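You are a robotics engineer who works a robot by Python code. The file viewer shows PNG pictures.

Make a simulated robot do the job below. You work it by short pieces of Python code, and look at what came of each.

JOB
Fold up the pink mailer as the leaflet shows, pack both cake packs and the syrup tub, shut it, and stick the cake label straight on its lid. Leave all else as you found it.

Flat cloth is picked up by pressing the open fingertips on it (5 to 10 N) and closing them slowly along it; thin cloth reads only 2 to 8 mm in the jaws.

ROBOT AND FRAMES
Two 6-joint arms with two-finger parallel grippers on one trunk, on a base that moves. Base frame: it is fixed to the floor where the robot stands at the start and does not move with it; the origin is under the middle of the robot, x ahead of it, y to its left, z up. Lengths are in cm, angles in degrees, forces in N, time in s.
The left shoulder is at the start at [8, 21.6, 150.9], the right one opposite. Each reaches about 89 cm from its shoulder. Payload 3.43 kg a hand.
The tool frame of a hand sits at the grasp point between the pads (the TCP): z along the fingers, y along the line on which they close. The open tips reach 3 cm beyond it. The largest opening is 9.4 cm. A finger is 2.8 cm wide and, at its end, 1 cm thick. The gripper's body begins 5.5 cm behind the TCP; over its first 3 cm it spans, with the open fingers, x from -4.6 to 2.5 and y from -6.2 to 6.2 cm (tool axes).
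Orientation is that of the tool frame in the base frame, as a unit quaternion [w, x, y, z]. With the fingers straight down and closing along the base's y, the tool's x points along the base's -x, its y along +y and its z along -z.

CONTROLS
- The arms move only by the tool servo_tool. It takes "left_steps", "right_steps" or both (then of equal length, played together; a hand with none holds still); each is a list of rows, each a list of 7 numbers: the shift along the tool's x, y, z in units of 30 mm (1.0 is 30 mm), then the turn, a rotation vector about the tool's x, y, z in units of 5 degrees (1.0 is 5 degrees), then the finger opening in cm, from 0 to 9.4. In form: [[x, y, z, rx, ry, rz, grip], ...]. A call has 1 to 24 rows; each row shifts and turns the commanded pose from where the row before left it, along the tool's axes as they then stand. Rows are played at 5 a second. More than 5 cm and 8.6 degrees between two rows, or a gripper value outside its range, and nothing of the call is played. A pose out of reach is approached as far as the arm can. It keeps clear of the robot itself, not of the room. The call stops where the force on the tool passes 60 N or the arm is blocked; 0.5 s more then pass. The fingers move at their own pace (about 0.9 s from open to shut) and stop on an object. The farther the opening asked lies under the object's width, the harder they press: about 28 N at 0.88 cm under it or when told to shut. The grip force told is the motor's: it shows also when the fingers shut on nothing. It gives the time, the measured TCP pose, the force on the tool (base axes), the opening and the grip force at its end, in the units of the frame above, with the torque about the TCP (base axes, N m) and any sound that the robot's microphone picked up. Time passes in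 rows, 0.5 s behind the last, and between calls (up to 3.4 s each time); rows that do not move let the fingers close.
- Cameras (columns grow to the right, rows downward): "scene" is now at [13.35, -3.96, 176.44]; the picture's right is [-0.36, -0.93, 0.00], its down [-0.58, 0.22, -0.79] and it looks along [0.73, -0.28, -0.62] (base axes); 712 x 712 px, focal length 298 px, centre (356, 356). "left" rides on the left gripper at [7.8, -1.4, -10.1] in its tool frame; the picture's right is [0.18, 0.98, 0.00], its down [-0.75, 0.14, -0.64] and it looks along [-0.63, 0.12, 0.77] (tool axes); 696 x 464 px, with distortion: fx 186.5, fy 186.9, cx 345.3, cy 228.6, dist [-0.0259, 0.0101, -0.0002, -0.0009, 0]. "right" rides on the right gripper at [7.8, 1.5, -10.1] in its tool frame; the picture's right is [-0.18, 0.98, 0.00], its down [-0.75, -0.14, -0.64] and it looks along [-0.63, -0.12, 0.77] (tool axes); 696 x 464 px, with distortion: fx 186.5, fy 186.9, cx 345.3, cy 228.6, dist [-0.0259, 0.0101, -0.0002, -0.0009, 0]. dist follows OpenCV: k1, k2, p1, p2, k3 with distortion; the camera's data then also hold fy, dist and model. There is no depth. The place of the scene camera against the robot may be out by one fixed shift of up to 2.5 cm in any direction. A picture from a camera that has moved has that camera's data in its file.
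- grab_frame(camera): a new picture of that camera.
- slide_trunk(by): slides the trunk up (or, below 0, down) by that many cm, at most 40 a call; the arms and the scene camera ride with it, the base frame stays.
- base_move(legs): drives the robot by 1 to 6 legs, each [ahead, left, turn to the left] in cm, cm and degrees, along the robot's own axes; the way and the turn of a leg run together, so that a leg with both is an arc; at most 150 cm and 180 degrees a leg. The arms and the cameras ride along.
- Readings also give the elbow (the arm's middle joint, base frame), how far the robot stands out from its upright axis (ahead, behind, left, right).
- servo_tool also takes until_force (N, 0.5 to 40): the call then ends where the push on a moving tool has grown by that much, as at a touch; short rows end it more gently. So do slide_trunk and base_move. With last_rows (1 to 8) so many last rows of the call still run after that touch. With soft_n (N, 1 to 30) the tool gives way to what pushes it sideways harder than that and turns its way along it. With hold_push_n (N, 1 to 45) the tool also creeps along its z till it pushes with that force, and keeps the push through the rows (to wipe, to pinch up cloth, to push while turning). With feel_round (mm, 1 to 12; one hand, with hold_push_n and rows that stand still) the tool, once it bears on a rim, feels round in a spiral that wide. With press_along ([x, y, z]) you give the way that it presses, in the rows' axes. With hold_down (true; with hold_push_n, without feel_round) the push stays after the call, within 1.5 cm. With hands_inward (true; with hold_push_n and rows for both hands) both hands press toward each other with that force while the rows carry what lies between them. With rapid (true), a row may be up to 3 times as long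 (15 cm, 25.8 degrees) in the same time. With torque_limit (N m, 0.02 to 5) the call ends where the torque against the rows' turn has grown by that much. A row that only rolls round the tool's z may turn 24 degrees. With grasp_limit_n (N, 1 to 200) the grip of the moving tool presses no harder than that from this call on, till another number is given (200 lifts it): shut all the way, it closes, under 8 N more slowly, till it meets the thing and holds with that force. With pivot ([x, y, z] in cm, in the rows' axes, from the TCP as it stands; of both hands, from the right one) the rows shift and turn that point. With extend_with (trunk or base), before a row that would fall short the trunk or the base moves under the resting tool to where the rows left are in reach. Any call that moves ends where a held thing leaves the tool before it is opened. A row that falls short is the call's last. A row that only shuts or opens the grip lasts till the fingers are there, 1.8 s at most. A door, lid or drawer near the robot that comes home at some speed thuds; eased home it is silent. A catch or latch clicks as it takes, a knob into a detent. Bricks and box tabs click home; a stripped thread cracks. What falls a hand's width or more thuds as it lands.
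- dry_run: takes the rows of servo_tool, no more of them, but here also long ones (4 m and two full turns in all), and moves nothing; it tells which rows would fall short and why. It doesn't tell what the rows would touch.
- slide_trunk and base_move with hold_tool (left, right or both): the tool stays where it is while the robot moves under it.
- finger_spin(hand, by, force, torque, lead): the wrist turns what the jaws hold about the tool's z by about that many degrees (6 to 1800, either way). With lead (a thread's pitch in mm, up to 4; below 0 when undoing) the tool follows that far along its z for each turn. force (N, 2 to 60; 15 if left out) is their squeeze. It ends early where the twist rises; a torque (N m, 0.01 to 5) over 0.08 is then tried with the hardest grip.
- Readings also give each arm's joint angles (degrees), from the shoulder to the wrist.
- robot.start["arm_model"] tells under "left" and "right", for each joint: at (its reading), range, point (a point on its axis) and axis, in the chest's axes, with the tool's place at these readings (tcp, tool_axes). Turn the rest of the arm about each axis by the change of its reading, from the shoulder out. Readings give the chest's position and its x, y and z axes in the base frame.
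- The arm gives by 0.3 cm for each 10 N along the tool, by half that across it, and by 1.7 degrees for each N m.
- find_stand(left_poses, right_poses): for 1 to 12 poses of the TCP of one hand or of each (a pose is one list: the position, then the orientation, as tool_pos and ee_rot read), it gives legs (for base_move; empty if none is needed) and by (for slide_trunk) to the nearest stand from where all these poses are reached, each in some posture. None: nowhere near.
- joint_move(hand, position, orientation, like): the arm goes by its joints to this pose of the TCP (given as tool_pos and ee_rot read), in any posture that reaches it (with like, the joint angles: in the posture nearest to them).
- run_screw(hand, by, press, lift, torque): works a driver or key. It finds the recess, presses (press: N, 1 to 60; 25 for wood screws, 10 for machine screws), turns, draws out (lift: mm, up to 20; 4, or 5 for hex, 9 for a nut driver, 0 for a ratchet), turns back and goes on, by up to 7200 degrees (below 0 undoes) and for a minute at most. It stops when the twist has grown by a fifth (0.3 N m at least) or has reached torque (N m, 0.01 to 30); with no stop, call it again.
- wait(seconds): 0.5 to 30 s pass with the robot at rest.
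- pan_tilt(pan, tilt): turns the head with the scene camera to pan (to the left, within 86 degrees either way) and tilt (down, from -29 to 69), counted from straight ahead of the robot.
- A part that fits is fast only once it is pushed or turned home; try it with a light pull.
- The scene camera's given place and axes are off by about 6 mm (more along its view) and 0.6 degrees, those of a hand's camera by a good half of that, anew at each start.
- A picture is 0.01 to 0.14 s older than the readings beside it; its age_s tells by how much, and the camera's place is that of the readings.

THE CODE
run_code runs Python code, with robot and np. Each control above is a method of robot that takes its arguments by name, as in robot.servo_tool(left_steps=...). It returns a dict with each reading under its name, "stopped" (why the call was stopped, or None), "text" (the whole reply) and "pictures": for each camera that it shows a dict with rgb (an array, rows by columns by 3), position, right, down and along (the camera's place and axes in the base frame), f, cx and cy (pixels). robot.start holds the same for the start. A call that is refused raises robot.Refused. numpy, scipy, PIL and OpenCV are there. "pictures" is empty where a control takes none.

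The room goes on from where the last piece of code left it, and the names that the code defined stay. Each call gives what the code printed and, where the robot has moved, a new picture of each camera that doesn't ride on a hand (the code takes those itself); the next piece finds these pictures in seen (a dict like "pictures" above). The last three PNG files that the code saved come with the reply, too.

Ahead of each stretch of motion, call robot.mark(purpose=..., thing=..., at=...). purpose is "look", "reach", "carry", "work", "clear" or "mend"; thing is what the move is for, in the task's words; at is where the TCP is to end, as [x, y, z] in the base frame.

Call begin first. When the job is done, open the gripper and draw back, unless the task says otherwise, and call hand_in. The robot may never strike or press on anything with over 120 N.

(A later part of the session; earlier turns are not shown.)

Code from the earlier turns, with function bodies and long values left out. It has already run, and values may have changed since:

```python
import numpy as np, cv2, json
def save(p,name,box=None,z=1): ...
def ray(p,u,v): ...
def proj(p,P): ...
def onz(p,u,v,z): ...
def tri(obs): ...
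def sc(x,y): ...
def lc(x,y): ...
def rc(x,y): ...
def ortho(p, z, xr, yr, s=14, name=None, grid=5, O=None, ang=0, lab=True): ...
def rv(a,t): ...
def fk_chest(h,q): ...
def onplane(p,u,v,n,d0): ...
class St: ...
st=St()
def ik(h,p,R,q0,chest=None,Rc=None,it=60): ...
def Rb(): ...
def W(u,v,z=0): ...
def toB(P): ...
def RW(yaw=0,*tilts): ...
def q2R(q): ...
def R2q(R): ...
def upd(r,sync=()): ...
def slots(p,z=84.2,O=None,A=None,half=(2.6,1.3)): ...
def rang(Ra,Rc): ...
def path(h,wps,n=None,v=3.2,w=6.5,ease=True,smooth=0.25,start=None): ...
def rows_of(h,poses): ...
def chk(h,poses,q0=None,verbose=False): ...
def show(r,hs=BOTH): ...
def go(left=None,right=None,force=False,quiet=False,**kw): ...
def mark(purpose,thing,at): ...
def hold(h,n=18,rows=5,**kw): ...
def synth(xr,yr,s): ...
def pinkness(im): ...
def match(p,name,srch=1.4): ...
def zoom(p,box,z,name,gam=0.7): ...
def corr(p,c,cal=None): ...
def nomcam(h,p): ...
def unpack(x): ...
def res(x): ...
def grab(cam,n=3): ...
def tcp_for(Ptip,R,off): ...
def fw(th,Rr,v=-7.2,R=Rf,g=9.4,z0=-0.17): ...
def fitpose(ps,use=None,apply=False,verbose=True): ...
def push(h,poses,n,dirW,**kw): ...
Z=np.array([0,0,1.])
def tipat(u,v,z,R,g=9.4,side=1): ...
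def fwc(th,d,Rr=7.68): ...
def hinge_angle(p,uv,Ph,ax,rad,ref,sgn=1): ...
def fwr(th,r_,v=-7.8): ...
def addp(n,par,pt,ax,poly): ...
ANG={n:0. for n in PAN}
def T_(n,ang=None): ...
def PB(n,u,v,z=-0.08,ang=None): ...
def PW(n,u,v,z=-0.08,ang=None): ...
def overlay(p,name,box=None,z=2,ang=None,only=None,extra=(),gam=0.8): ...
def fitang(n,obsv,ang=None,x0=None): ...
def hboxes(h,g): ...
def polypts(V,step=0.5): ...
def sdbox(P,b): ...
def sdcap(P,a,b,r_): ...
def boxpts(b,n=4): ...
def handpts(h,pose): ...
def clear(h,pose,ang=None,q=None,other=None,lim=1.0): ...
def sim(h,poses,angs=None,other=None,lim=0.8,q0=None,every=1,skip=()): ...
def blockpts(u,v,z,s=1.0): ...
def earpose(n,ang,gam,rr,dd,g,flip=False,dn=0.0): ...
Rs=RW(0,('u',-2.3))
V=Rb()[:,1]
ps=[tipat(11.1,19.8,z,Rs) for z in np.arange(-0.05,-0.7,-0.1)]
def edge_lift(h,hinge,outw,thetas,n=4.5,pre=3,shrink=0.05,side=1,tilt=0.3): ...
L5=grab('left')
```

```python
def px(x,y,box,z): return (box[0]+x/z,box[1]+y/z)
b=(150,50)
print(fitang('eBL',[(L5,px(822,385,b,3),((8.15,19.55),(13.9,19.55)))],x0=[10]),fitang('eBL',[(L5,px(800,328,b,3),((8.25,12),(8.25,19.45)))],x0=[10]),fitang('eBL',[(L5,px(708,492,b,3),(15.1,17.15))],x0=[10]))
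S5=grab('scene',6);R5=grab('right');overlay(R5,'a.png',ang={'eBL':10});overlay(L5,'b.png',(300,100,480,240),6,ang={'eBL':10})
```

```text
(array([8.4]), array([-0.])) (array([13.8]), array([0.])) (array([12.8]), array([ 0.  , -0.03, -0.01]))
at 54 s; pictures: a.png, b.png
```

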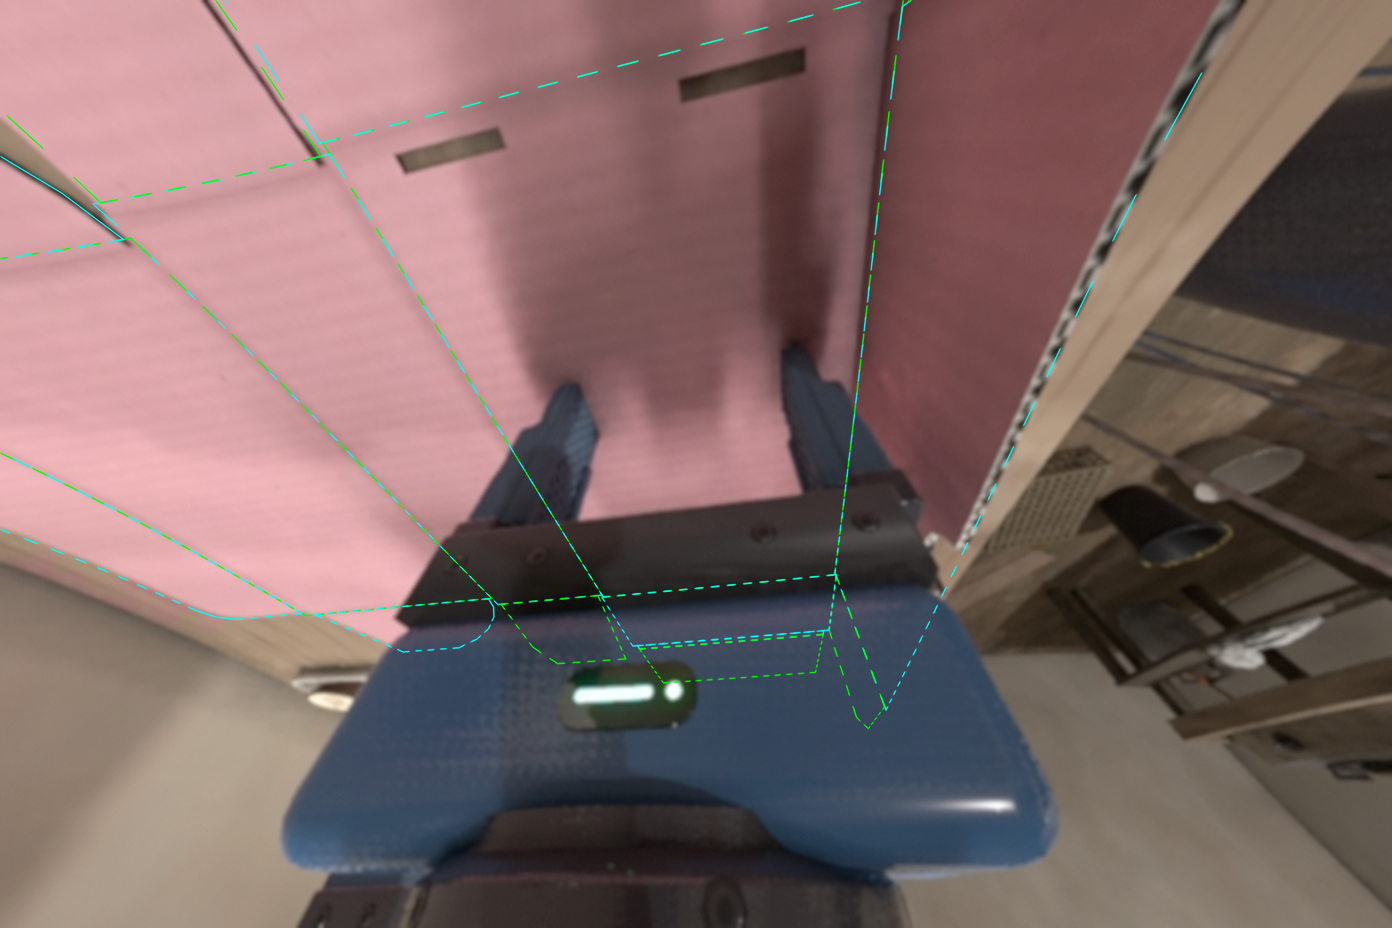

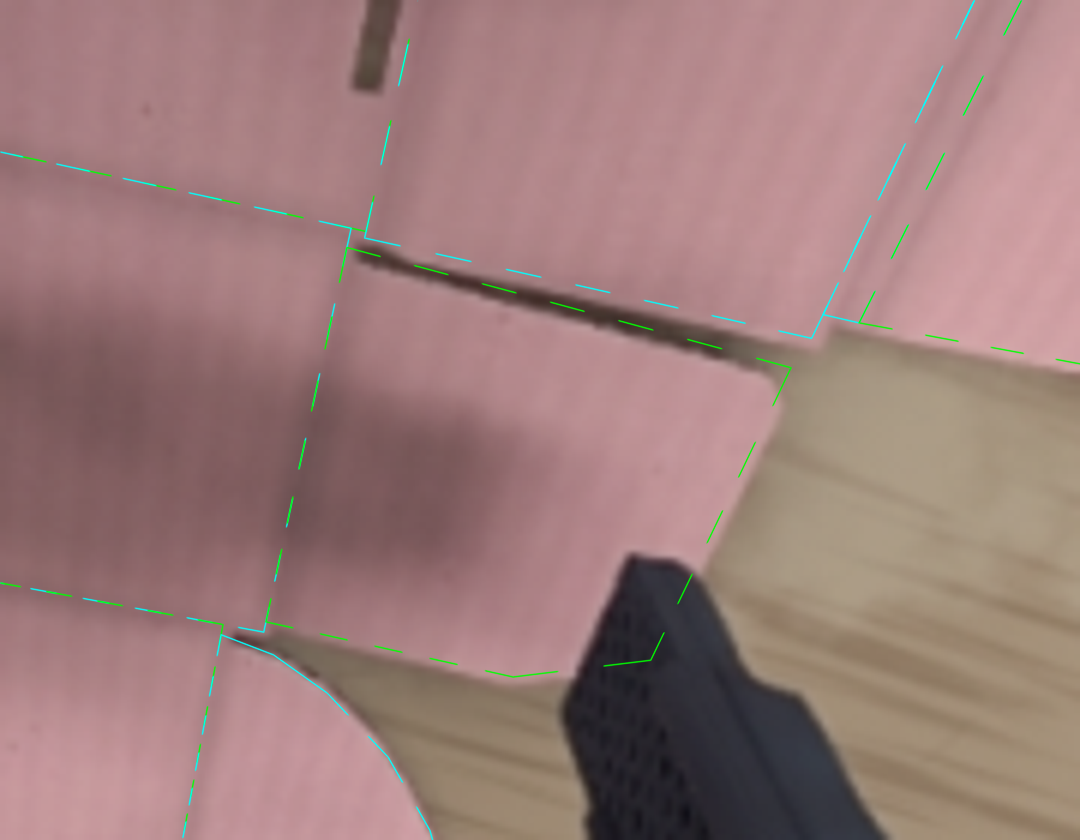

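```python
ANG['eBL']=10
upd(st.r,('left',)); st.cp['left']=st.p['left'].copy()
Rt=RW(0,('u',-55))
wp=[tipat(11.8,20.3,4.5,RW(0,('u',-22)),7),tipat(12.8,21.3,1.6,RW(0,('u',-50)),3.5),tipat(12.9,20.6,0.72,Rt,2.6)]
p1=path('left',wp,n=12)
p2=[tipat(12.9,v,z,Rt,2.6) for v,z in((20.0,.7),(19.2,.7),(18.2,.72),(17,.75),(15.8,.8),(14.8,.85),(14.2,.9),(14.0,.9))]
RH=(st.p['right'],st.R['right'],8.0)
q=sim('left',p1+p2[:1],other=RH,every=1)
mark('reach','back wall ear',p2[-1][0])
r=go(left=p1)
print(toB(st.p['left']+st.R['left']@[0,1.3,3]))
L5=grab('left');overlay(L5,'a.png',None,2)
```

```text
0 [11.2 12.1  8.9] q [  -7   26   75    4 -101   14] dq1  {}
1 [11.3 13.4  8.9] q [  -4   25   76    8 -100   12] dq3  {}
2 [11.5 15.1  8.8] q [   0   24   76   13 -100    8] dq5  {}
3 [11.7 16.9  8.7] q [  4  24  76  18 -99   5] dq5  {}
4 [11.8 18.3  8.4] q [  7  25  74  24 -98   2] dq5  {}
5 [12.  19.2  7.7] q [ 10  25  70  29 -97  -2] dq5  {}
6 [12.2 20.   7. ] q [ 13  26  65  34 -95  -5] dq5  {}
7 [12.4 20.8  6.3] q [ 16  28  59  39 -94  -9] dq5  {}
8 [12.6 21.6  5.6] q [ 18  30  52  43 -93 -14] dq7  {}
9 [12.8 22.3  4.8] q [ 20  34  42  48 -91 -20] dq10  {'arm/leaflet': 1.0}
10 [12.9 22.4  3.9] q [ 21  38  29  51 -88 -27] dq12  {'arm/leaflet': 0.5, 'tip+/table': 0.38}
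11 [12.9 22.3  3.5] q [ 21  42  21  52 -86 -31] dq8  {'arm/leaflet': 0.4, 'tip+/table': 0.14}
12 [12.9 21.7  3.5] q [ 21  41  23  52 -86 -30] dq2  {'tip+/eBL': 0.76, 'arm/leaflet': 1.0, 'tip+/table': 0.12}
t 57.9 stopped: None
  left B [12.99 22.16  3.5 ] err [ 0.09 -0.15 -0.01] dR 0.3 F [ 0.92 -0.23  0.3 ] M [-0.01 -0.    0.04] w 2.59 gf 0.1 q [ 21.  41.   0.  23.  52. -87. -30.]
  right B [-0.76 -2.51  3.14] err [0.01 0.01 0.  ] dR 0.0 F [-2.39 -4.   28.1 ] M [-0.17  0.25  0.  ] w 8.03 gf 0.4 q [-26.  14.   0.  82.   0. -97. -70.]
  > left joints allow a turn about the tool's z of: [140.0, -210.0]
[13.   20.44  0.72]
at 58 s; pictures: scene, a.png
```

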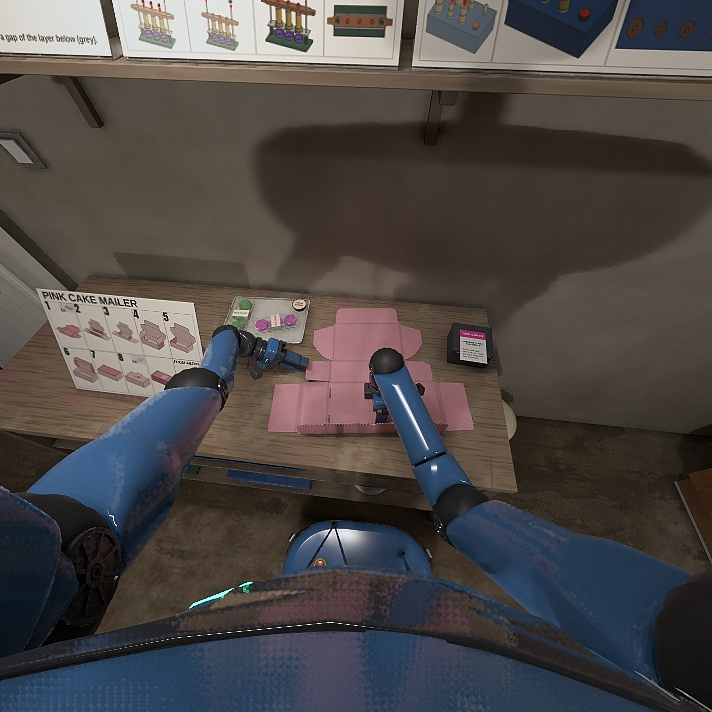

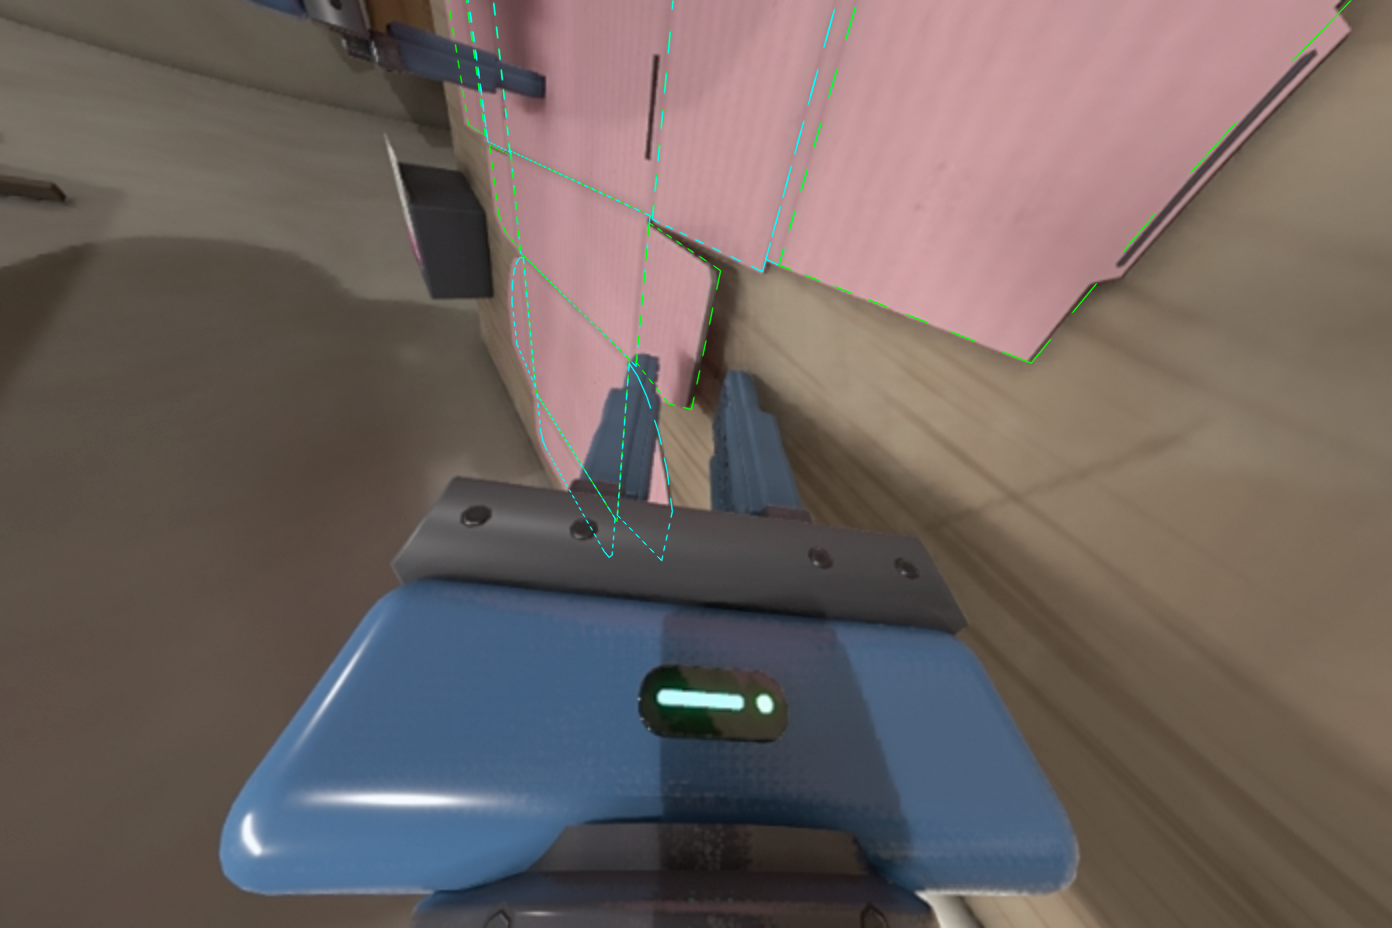

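```python
r=go(left=p2,until_force=8)
print(toB(st.p['left']+st.R['left']@[0,1.3,3]))
L5=grab('left');overlay(L5,'a.png',None,2,ang={'eBL':30})
S6=grab('scene',4)
im=np.concatenate([S5['rgb'][270:420,20:260],S6['rgb'][270:420,20:260]],0); save(im,'b.png',None,4)
ths=[9,12,17,23,30,37,44,51,58,65,72,78,83,86,87]
angs=[{'B':t,'eBL':35*max(0,np.cos(np.radians(min(t,90))))} for t in ths]
ps=[earpose('eBL',a,38*np.sin(np.radians(min(a['B'],90))),5.0,2.1,0.25) for a in angs]
print(toB(st.p['left']),rang(st.R['left'],ps[0][1]))
q=sim('left',ps,angs,other=RH,every=2,skip=('tip+/eBL','tip-/eBL','fin+/eBL','fin-/eBL'))
sim('right',[RH],angs[-1])
```

```text
t 60.2 stopped: stopped in row 5 (left hand): the force on the tool changed by as much as was asked; the commanded pose now lies on the row's line, as far along as the tool got
  left B [13.06 18.77  3.54] err [0. 0. 0.] dR 0.0 F [0.43 3.35 1.  ] M [ 0.05 -0.01 -0.01] w 2.61 gf 0.3 q [ 17.  36.   0.  31.  53. -86. -25.]
  right B [-0.75 -2.52  3.14] err [0.02 0.   0.  ] dR 0.4 F [-1.72 -4.85 27.1 ] M [-0.16  0.31 -0.02] w 8.03 gf 0.3 q [-26.  15.   0.  82.   0. -97. -70.]
  > left joints allow a turn about the tool's z of: [140.0, -190.0]
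  > stopped in row 5 (left hand): the force on the tool changed by as much as was asked; the commanded pose now lies on the row's line, as far along as the tool got
[13.07 17.06  0.75]
[13.06 18.77  3.54] 7.217868195161145
0 [12.6 16.2  3.6] q [ 15  35  34  54 -86 -29] dq4  {}
2 [12.4 16.2  4.2] q [ 15  34  38  54 -88 -34] dq3  {}
4 [11.8 16.3  5.1] q [ 15  32  43  53 -91 -43] dq4  {}
6 [11.  16.3  5.8] q [ 15  29  49  52 -93 -54] dq5  {}
8 [10.1 16.4  6.3] q [ 15  27  55  52 -95 -66] dq6  {}
10 [ 9.1 16.4  6.6] q [ 15  23  61  51 -96 -79] dq6  {'motor/wL': 0.58}
12 [ 8.4 16.5  6.7] q [ 15  21  65  51 -96 -91] dq5  {'motor/wL': 0.23}
14 [ 8.1 16.5  6.8] q [ 15  20  67  51 -96 -95] dq1  {'motor/wL': 0.18}
0 [-0.8 -2.5  3.1] q [-26  15  82   0 -97 -70] dq0  {'tip+/base': 0.14, 'tip-/base': 0.14, 'tip+/table': 0.34, 'tip-/table': 0.34}
at 60 s; pictures: scene, a.png, b.png
```

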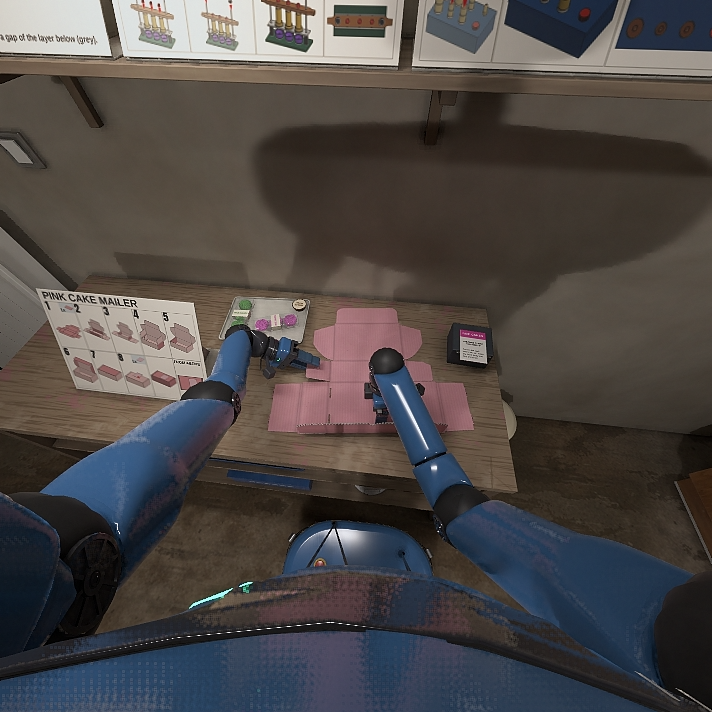

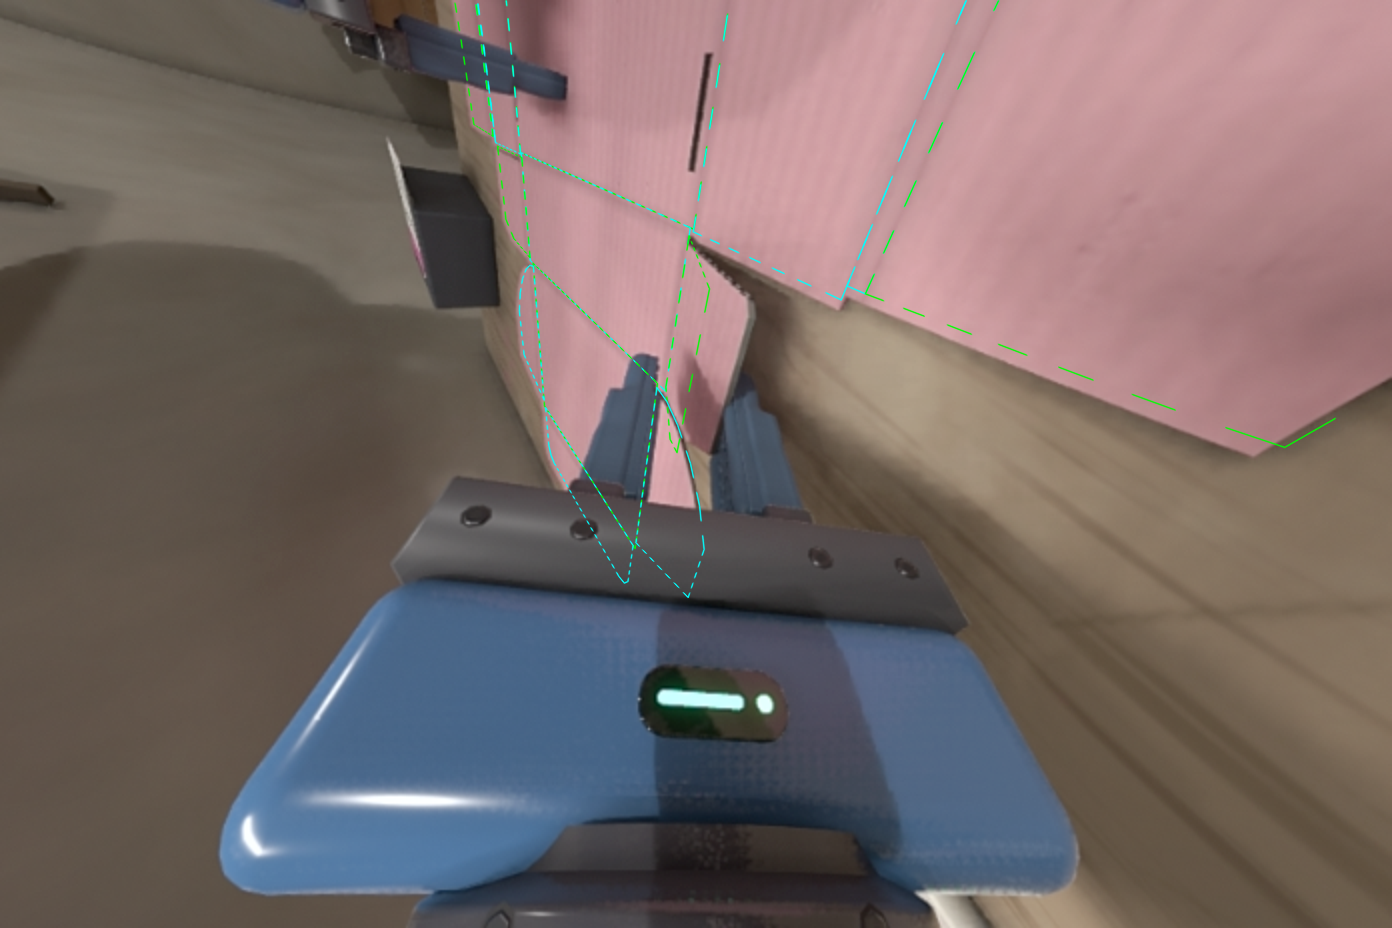

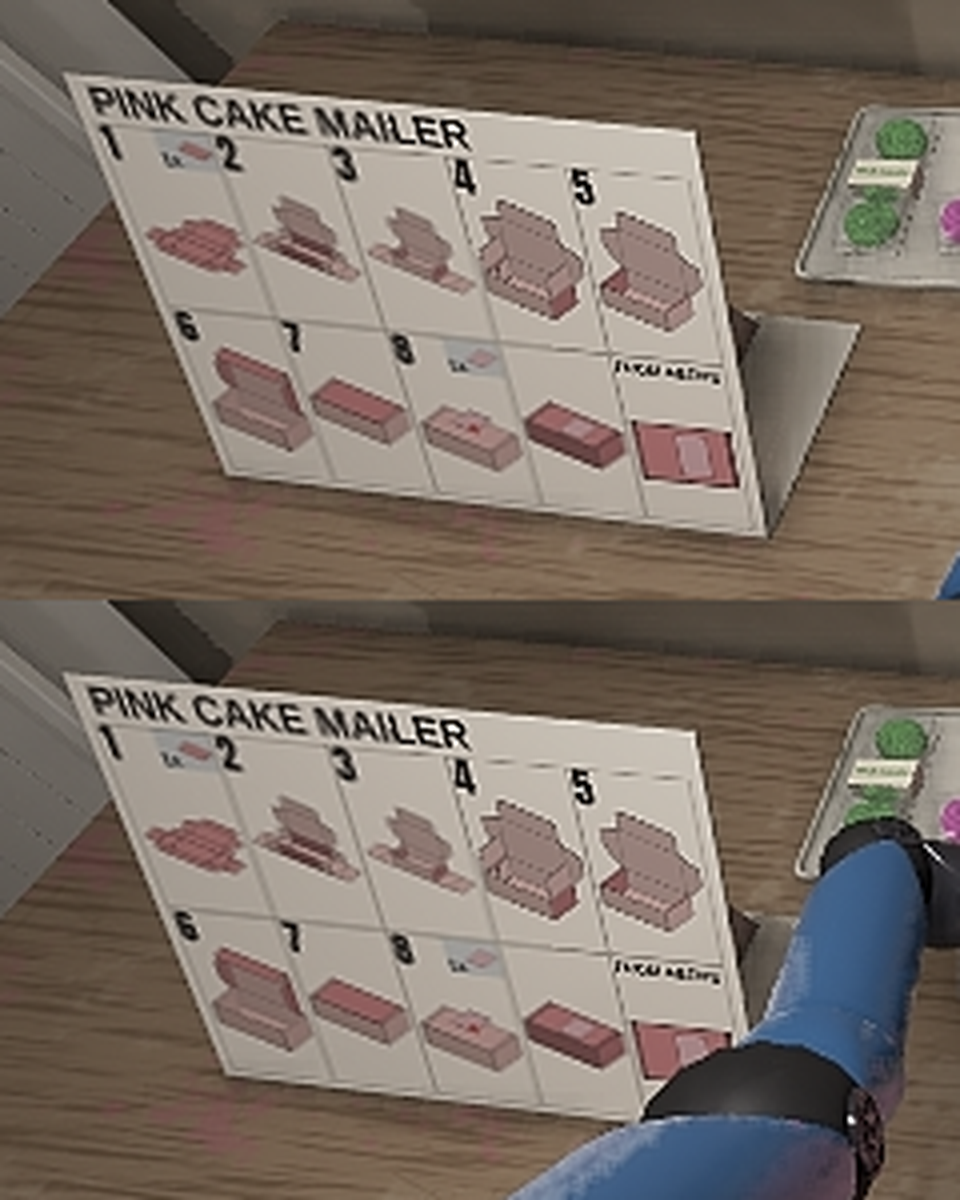

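```python
Rt=RW(0,('u',-59))
wp=[tipat(13.0,17.1,1.5,RW(0,('u',-56)),2.6),tipat(13.0,16.3,3.2,Rt,2.2),tipat(12.9,15.2,2.6,Rt,1.8),tipat(12.85,14.0,1.85,Rt,1.5)]
p2=path('left',wp,n=10)
mark('reach','back wall ear',p2[-1][0])
r=go(left=p2,until_force=9)
print(toB(st.p['left']+st.R['left']@[0,st.w['left']/2,3]))
L5=grab('left');overlay(L5,'a.png',(150,0,550,300),3,ang={'eBL':33,'B':4})
```

```text
t 62.8 stopped: None
  left B [12.74 16.33  4.01] err [-0.11  0.14 -0.03] dR 0.2 F [-0.89  2.34  0.  ] M [ 0.08 -0.02 -0.03] w 1.65 gf 1.3 q [ 16.  36.   0.  31.  58. -86. -25.]
  right B [-0.75 -2.52  3.14] err [0.02 0.   0.  ] dR 0.4 F [-2.85 -4.44 28.1 ] M [-0.15  0.26 -0.05] w 8.03 gf 0.6 q [-26.  14.   0.  82.   0. -97. -70.]
  > left joints allow a turn about the tool's z of: [140.0, -190.0]
[12.73 14.18  1.76]
at 63 s; pictures: scene, a.png
```

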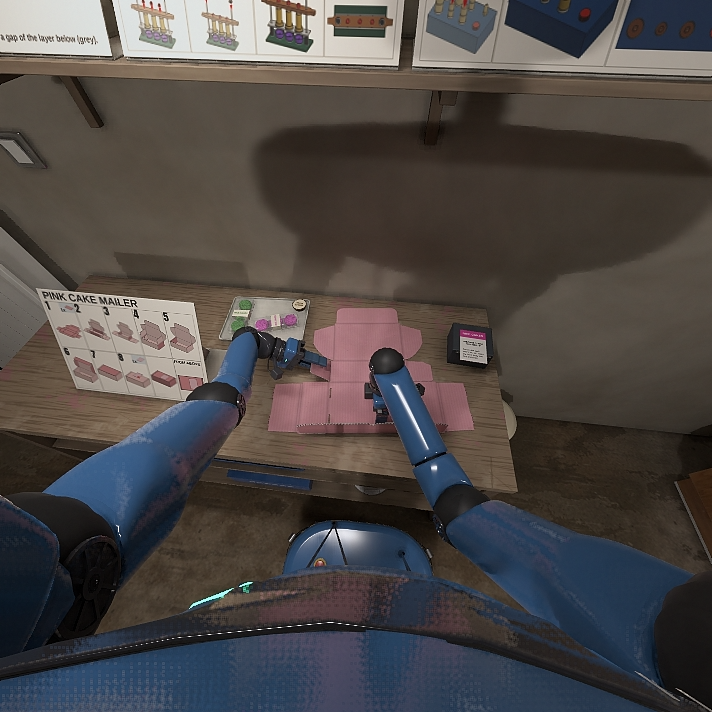

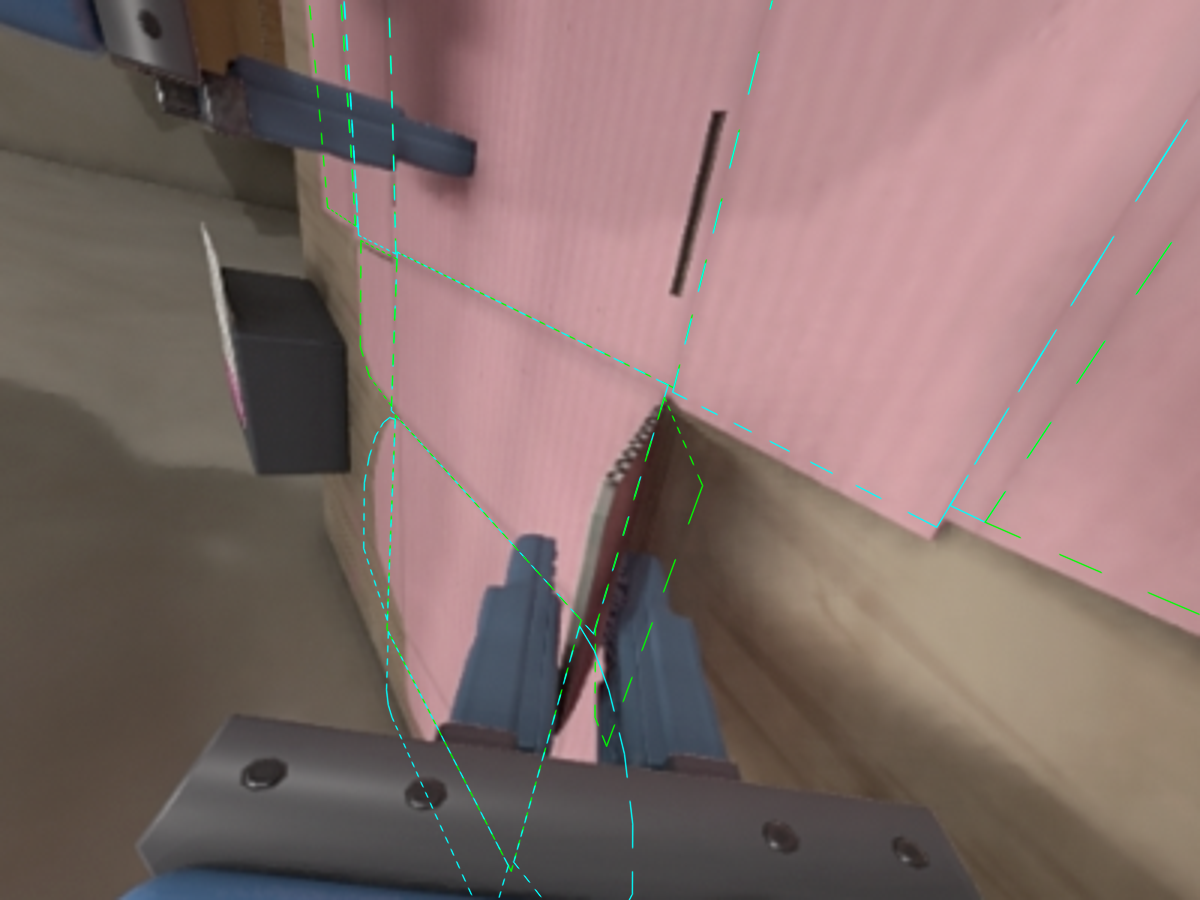

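```python
ths=[15,16,18,22,28,35,42,49,56,63,70,76,81,84,85]
angs=[{'B':t,'eBL':32*max(0,np.cos(np.radians(min(t,90))))} for t in ths]
gam=lambda t: 35*np.sin(np.radians(min(t,90)))*min(1,(t-8)/25+.0)
ps=[earpose('eBL',a,gam(a['B']),5.0,2.2,g) for a,g in zip(angs,[0.9,0.4]+[0.2]*20)]
print(toB(st.p['left']),rang(st.cR['left'],ps[0][1]))
ps=path('left',[(ps[0][0],ps[0][1],1.0)],n=2,ease=False)+ps[1:]; angs=[angs[0]]+angs
q=sim('left',ps,angs,other=RH,every=3,skip=('tip+/eBL','tip-/eBL','fin+/eBL','fin-/eBL'))
mark('work','pink mailer: fold the back wall up',ps[-1][0])
r=go(left=ps)
L5=grab('left');R5=grab('right');S5=grab('scene',4)
ANG.update(B=85,eBL=2)
overlay(L5,'a.png');overlay(R5,'b.png');overlay(S5,'c.png',(220,230,520,480),4)
```

```text
[12.74 16.33  4.01] 13.866336710584385
0 [12.5 16.3  3.9] q [ 16  32  37  59 -85 -29] dq6  {}
3 [12.  16.5  4. ] q [ 16  29  43  60 -85 -36] dq1  {}
6 [11.5 16.5  5.2] q [ 16  32  41  55 -91 -51] dq5  {}
9 [10.2 16.6  6.1] q [ 16  28  51  54 -95 -67] dq5  {}
12 [ 8.9 16.6  6.6] q [ 16  23  60  54 -96 -86] dq5  {}
15 [ 8.2 16.7  6.6] q [ 16  21  63  54 -96 -95] dq1  {'motor/wL': 0.8}
t 66.4 stopped: None
  left B [ 8.39 17.24  6.29] err [ 0.18  0.58 -0.34] dR 1.5 F [  5.96  15.83 -13.3 ] M [-0.11  0.09  0.62] w 0.85 gf 17.0 q [ 17.  20.   0.  64.  54. -95. -94.]
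  right B [-0.32 -2.63  3.62] err [ 0.45 -0.11  0.48] dR 0.9 F [ -1.39 -12.65  30.1 ] M [ 0.01 -0.09 -0.22] w 8.01 gf 0.1 q [-26.  14.   0.  84.   0. -97. -70.]
  > left joints allow a turn about the tool's z of: [70.0, -260.0]
at 66 s; pictures: scene, a.png, b.png, c.png
```

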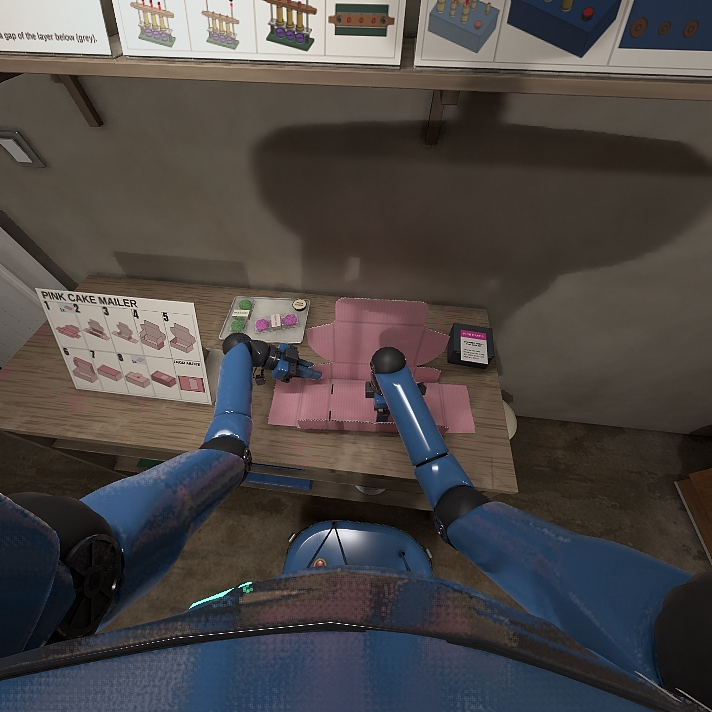

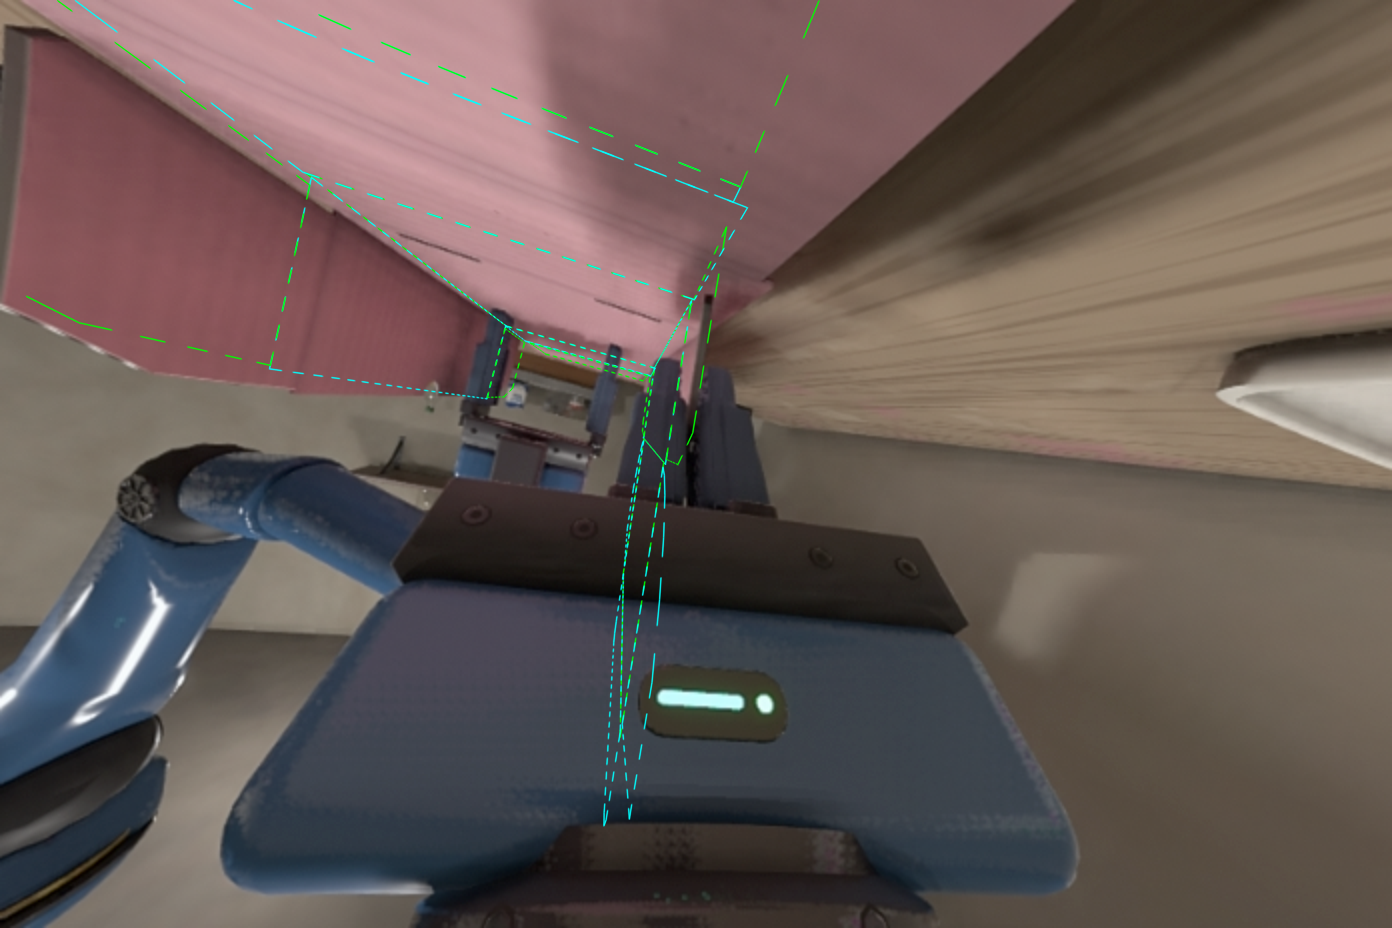

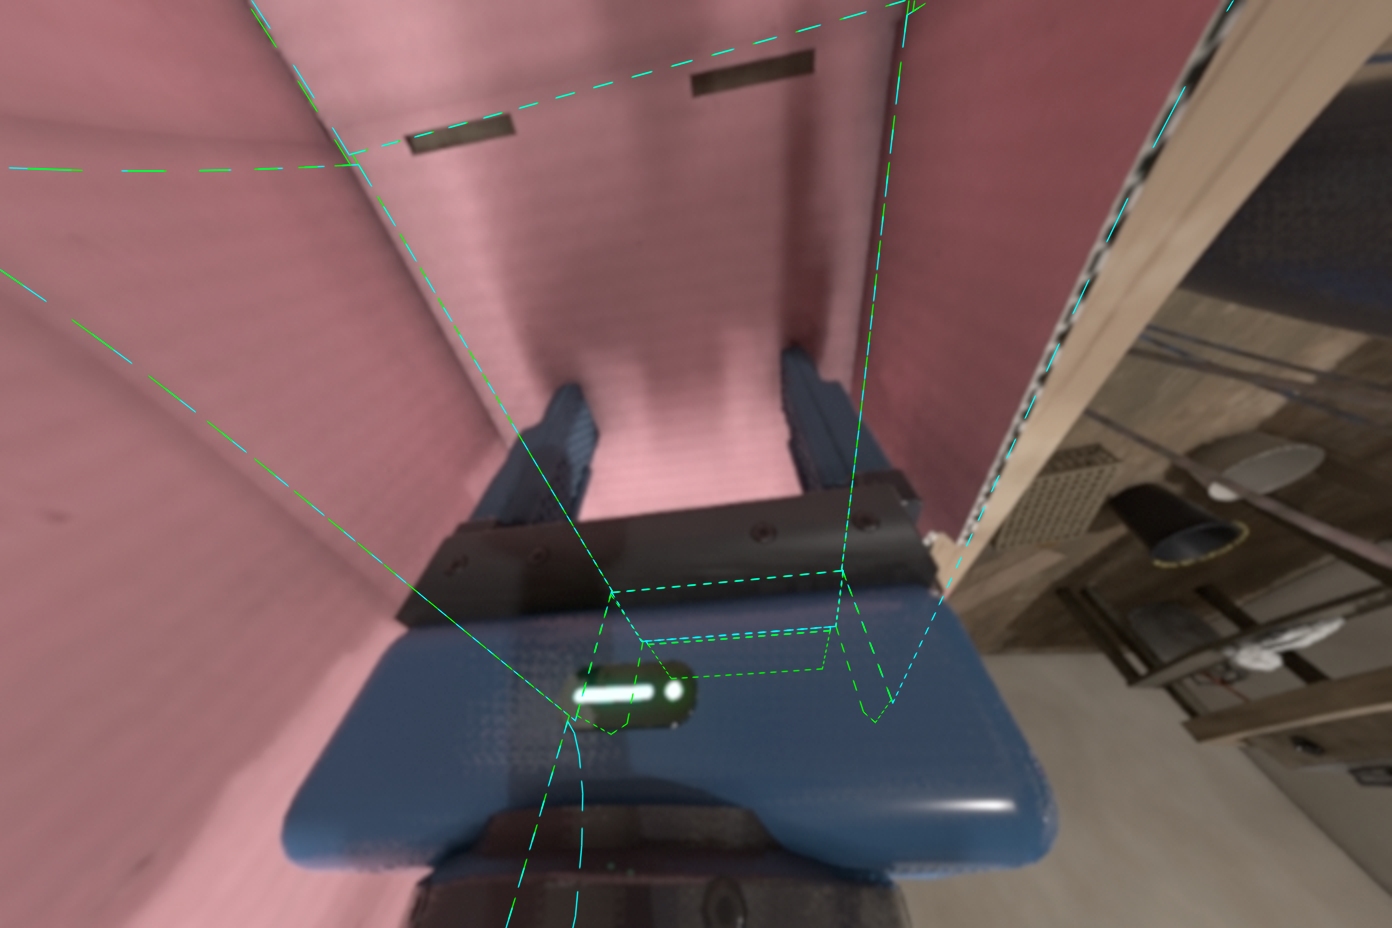

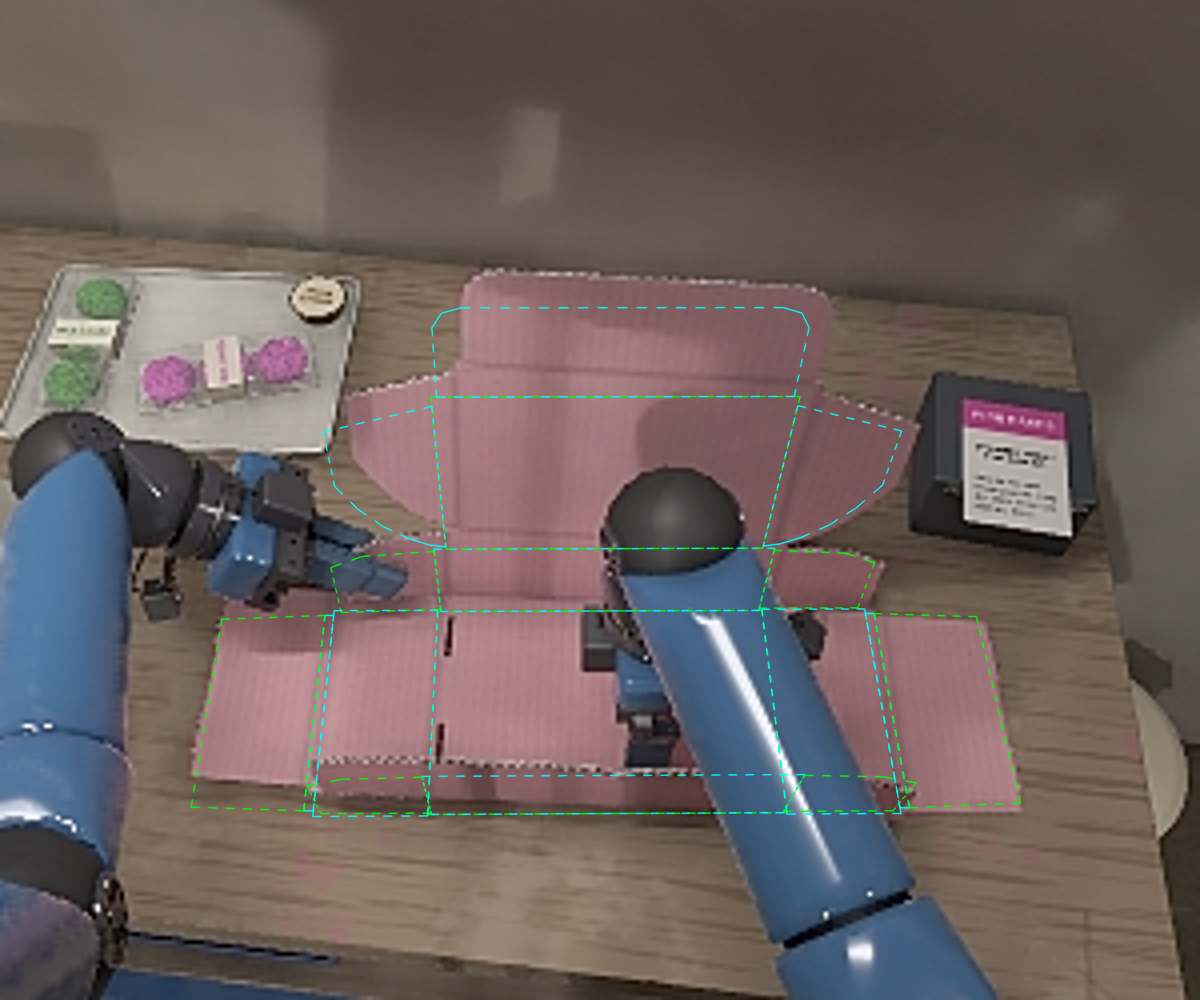

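```python
mark('mend','back wall ear',st.cp['left'])
r=go(left=[(st.cp['left'],st.cR['left'],2.2)]*2)
L5=grab('left');R5=grab('right');S5=grab('scene',4)
overlay(L5,'a.png');overlay(R5,'b.png');overlay(S5,'c.png',(220,230,520,480),4)
```

```text
t 67.4 stopped: None
  left B [ 8.35 16.86  6.53] err [ 0.14  0.21 -0.1 ] dR 0.5 F [2.14 5.79 0.1 ] M [0.18 0.03 0.3 ] w 2.39 gf 4.6 q [ 16.  21.   0.  64.  54. -96. -95.]
  right B [-0.66 -2.61  3.12] err [ 0.12 -0.09 -0.02] dR 0.5 F [-2.58 -5.32 28.  ] M [-0.19  0.25 -0.16] w 7.96 gf 0.1 q [-26.  14.   0.  82.   0. -97. -70.]
  > left joints allow a turn about the tool's z of: [70.0, -260.0]
at 67 s; pictures: scene, a.png, b.png, c.png
```

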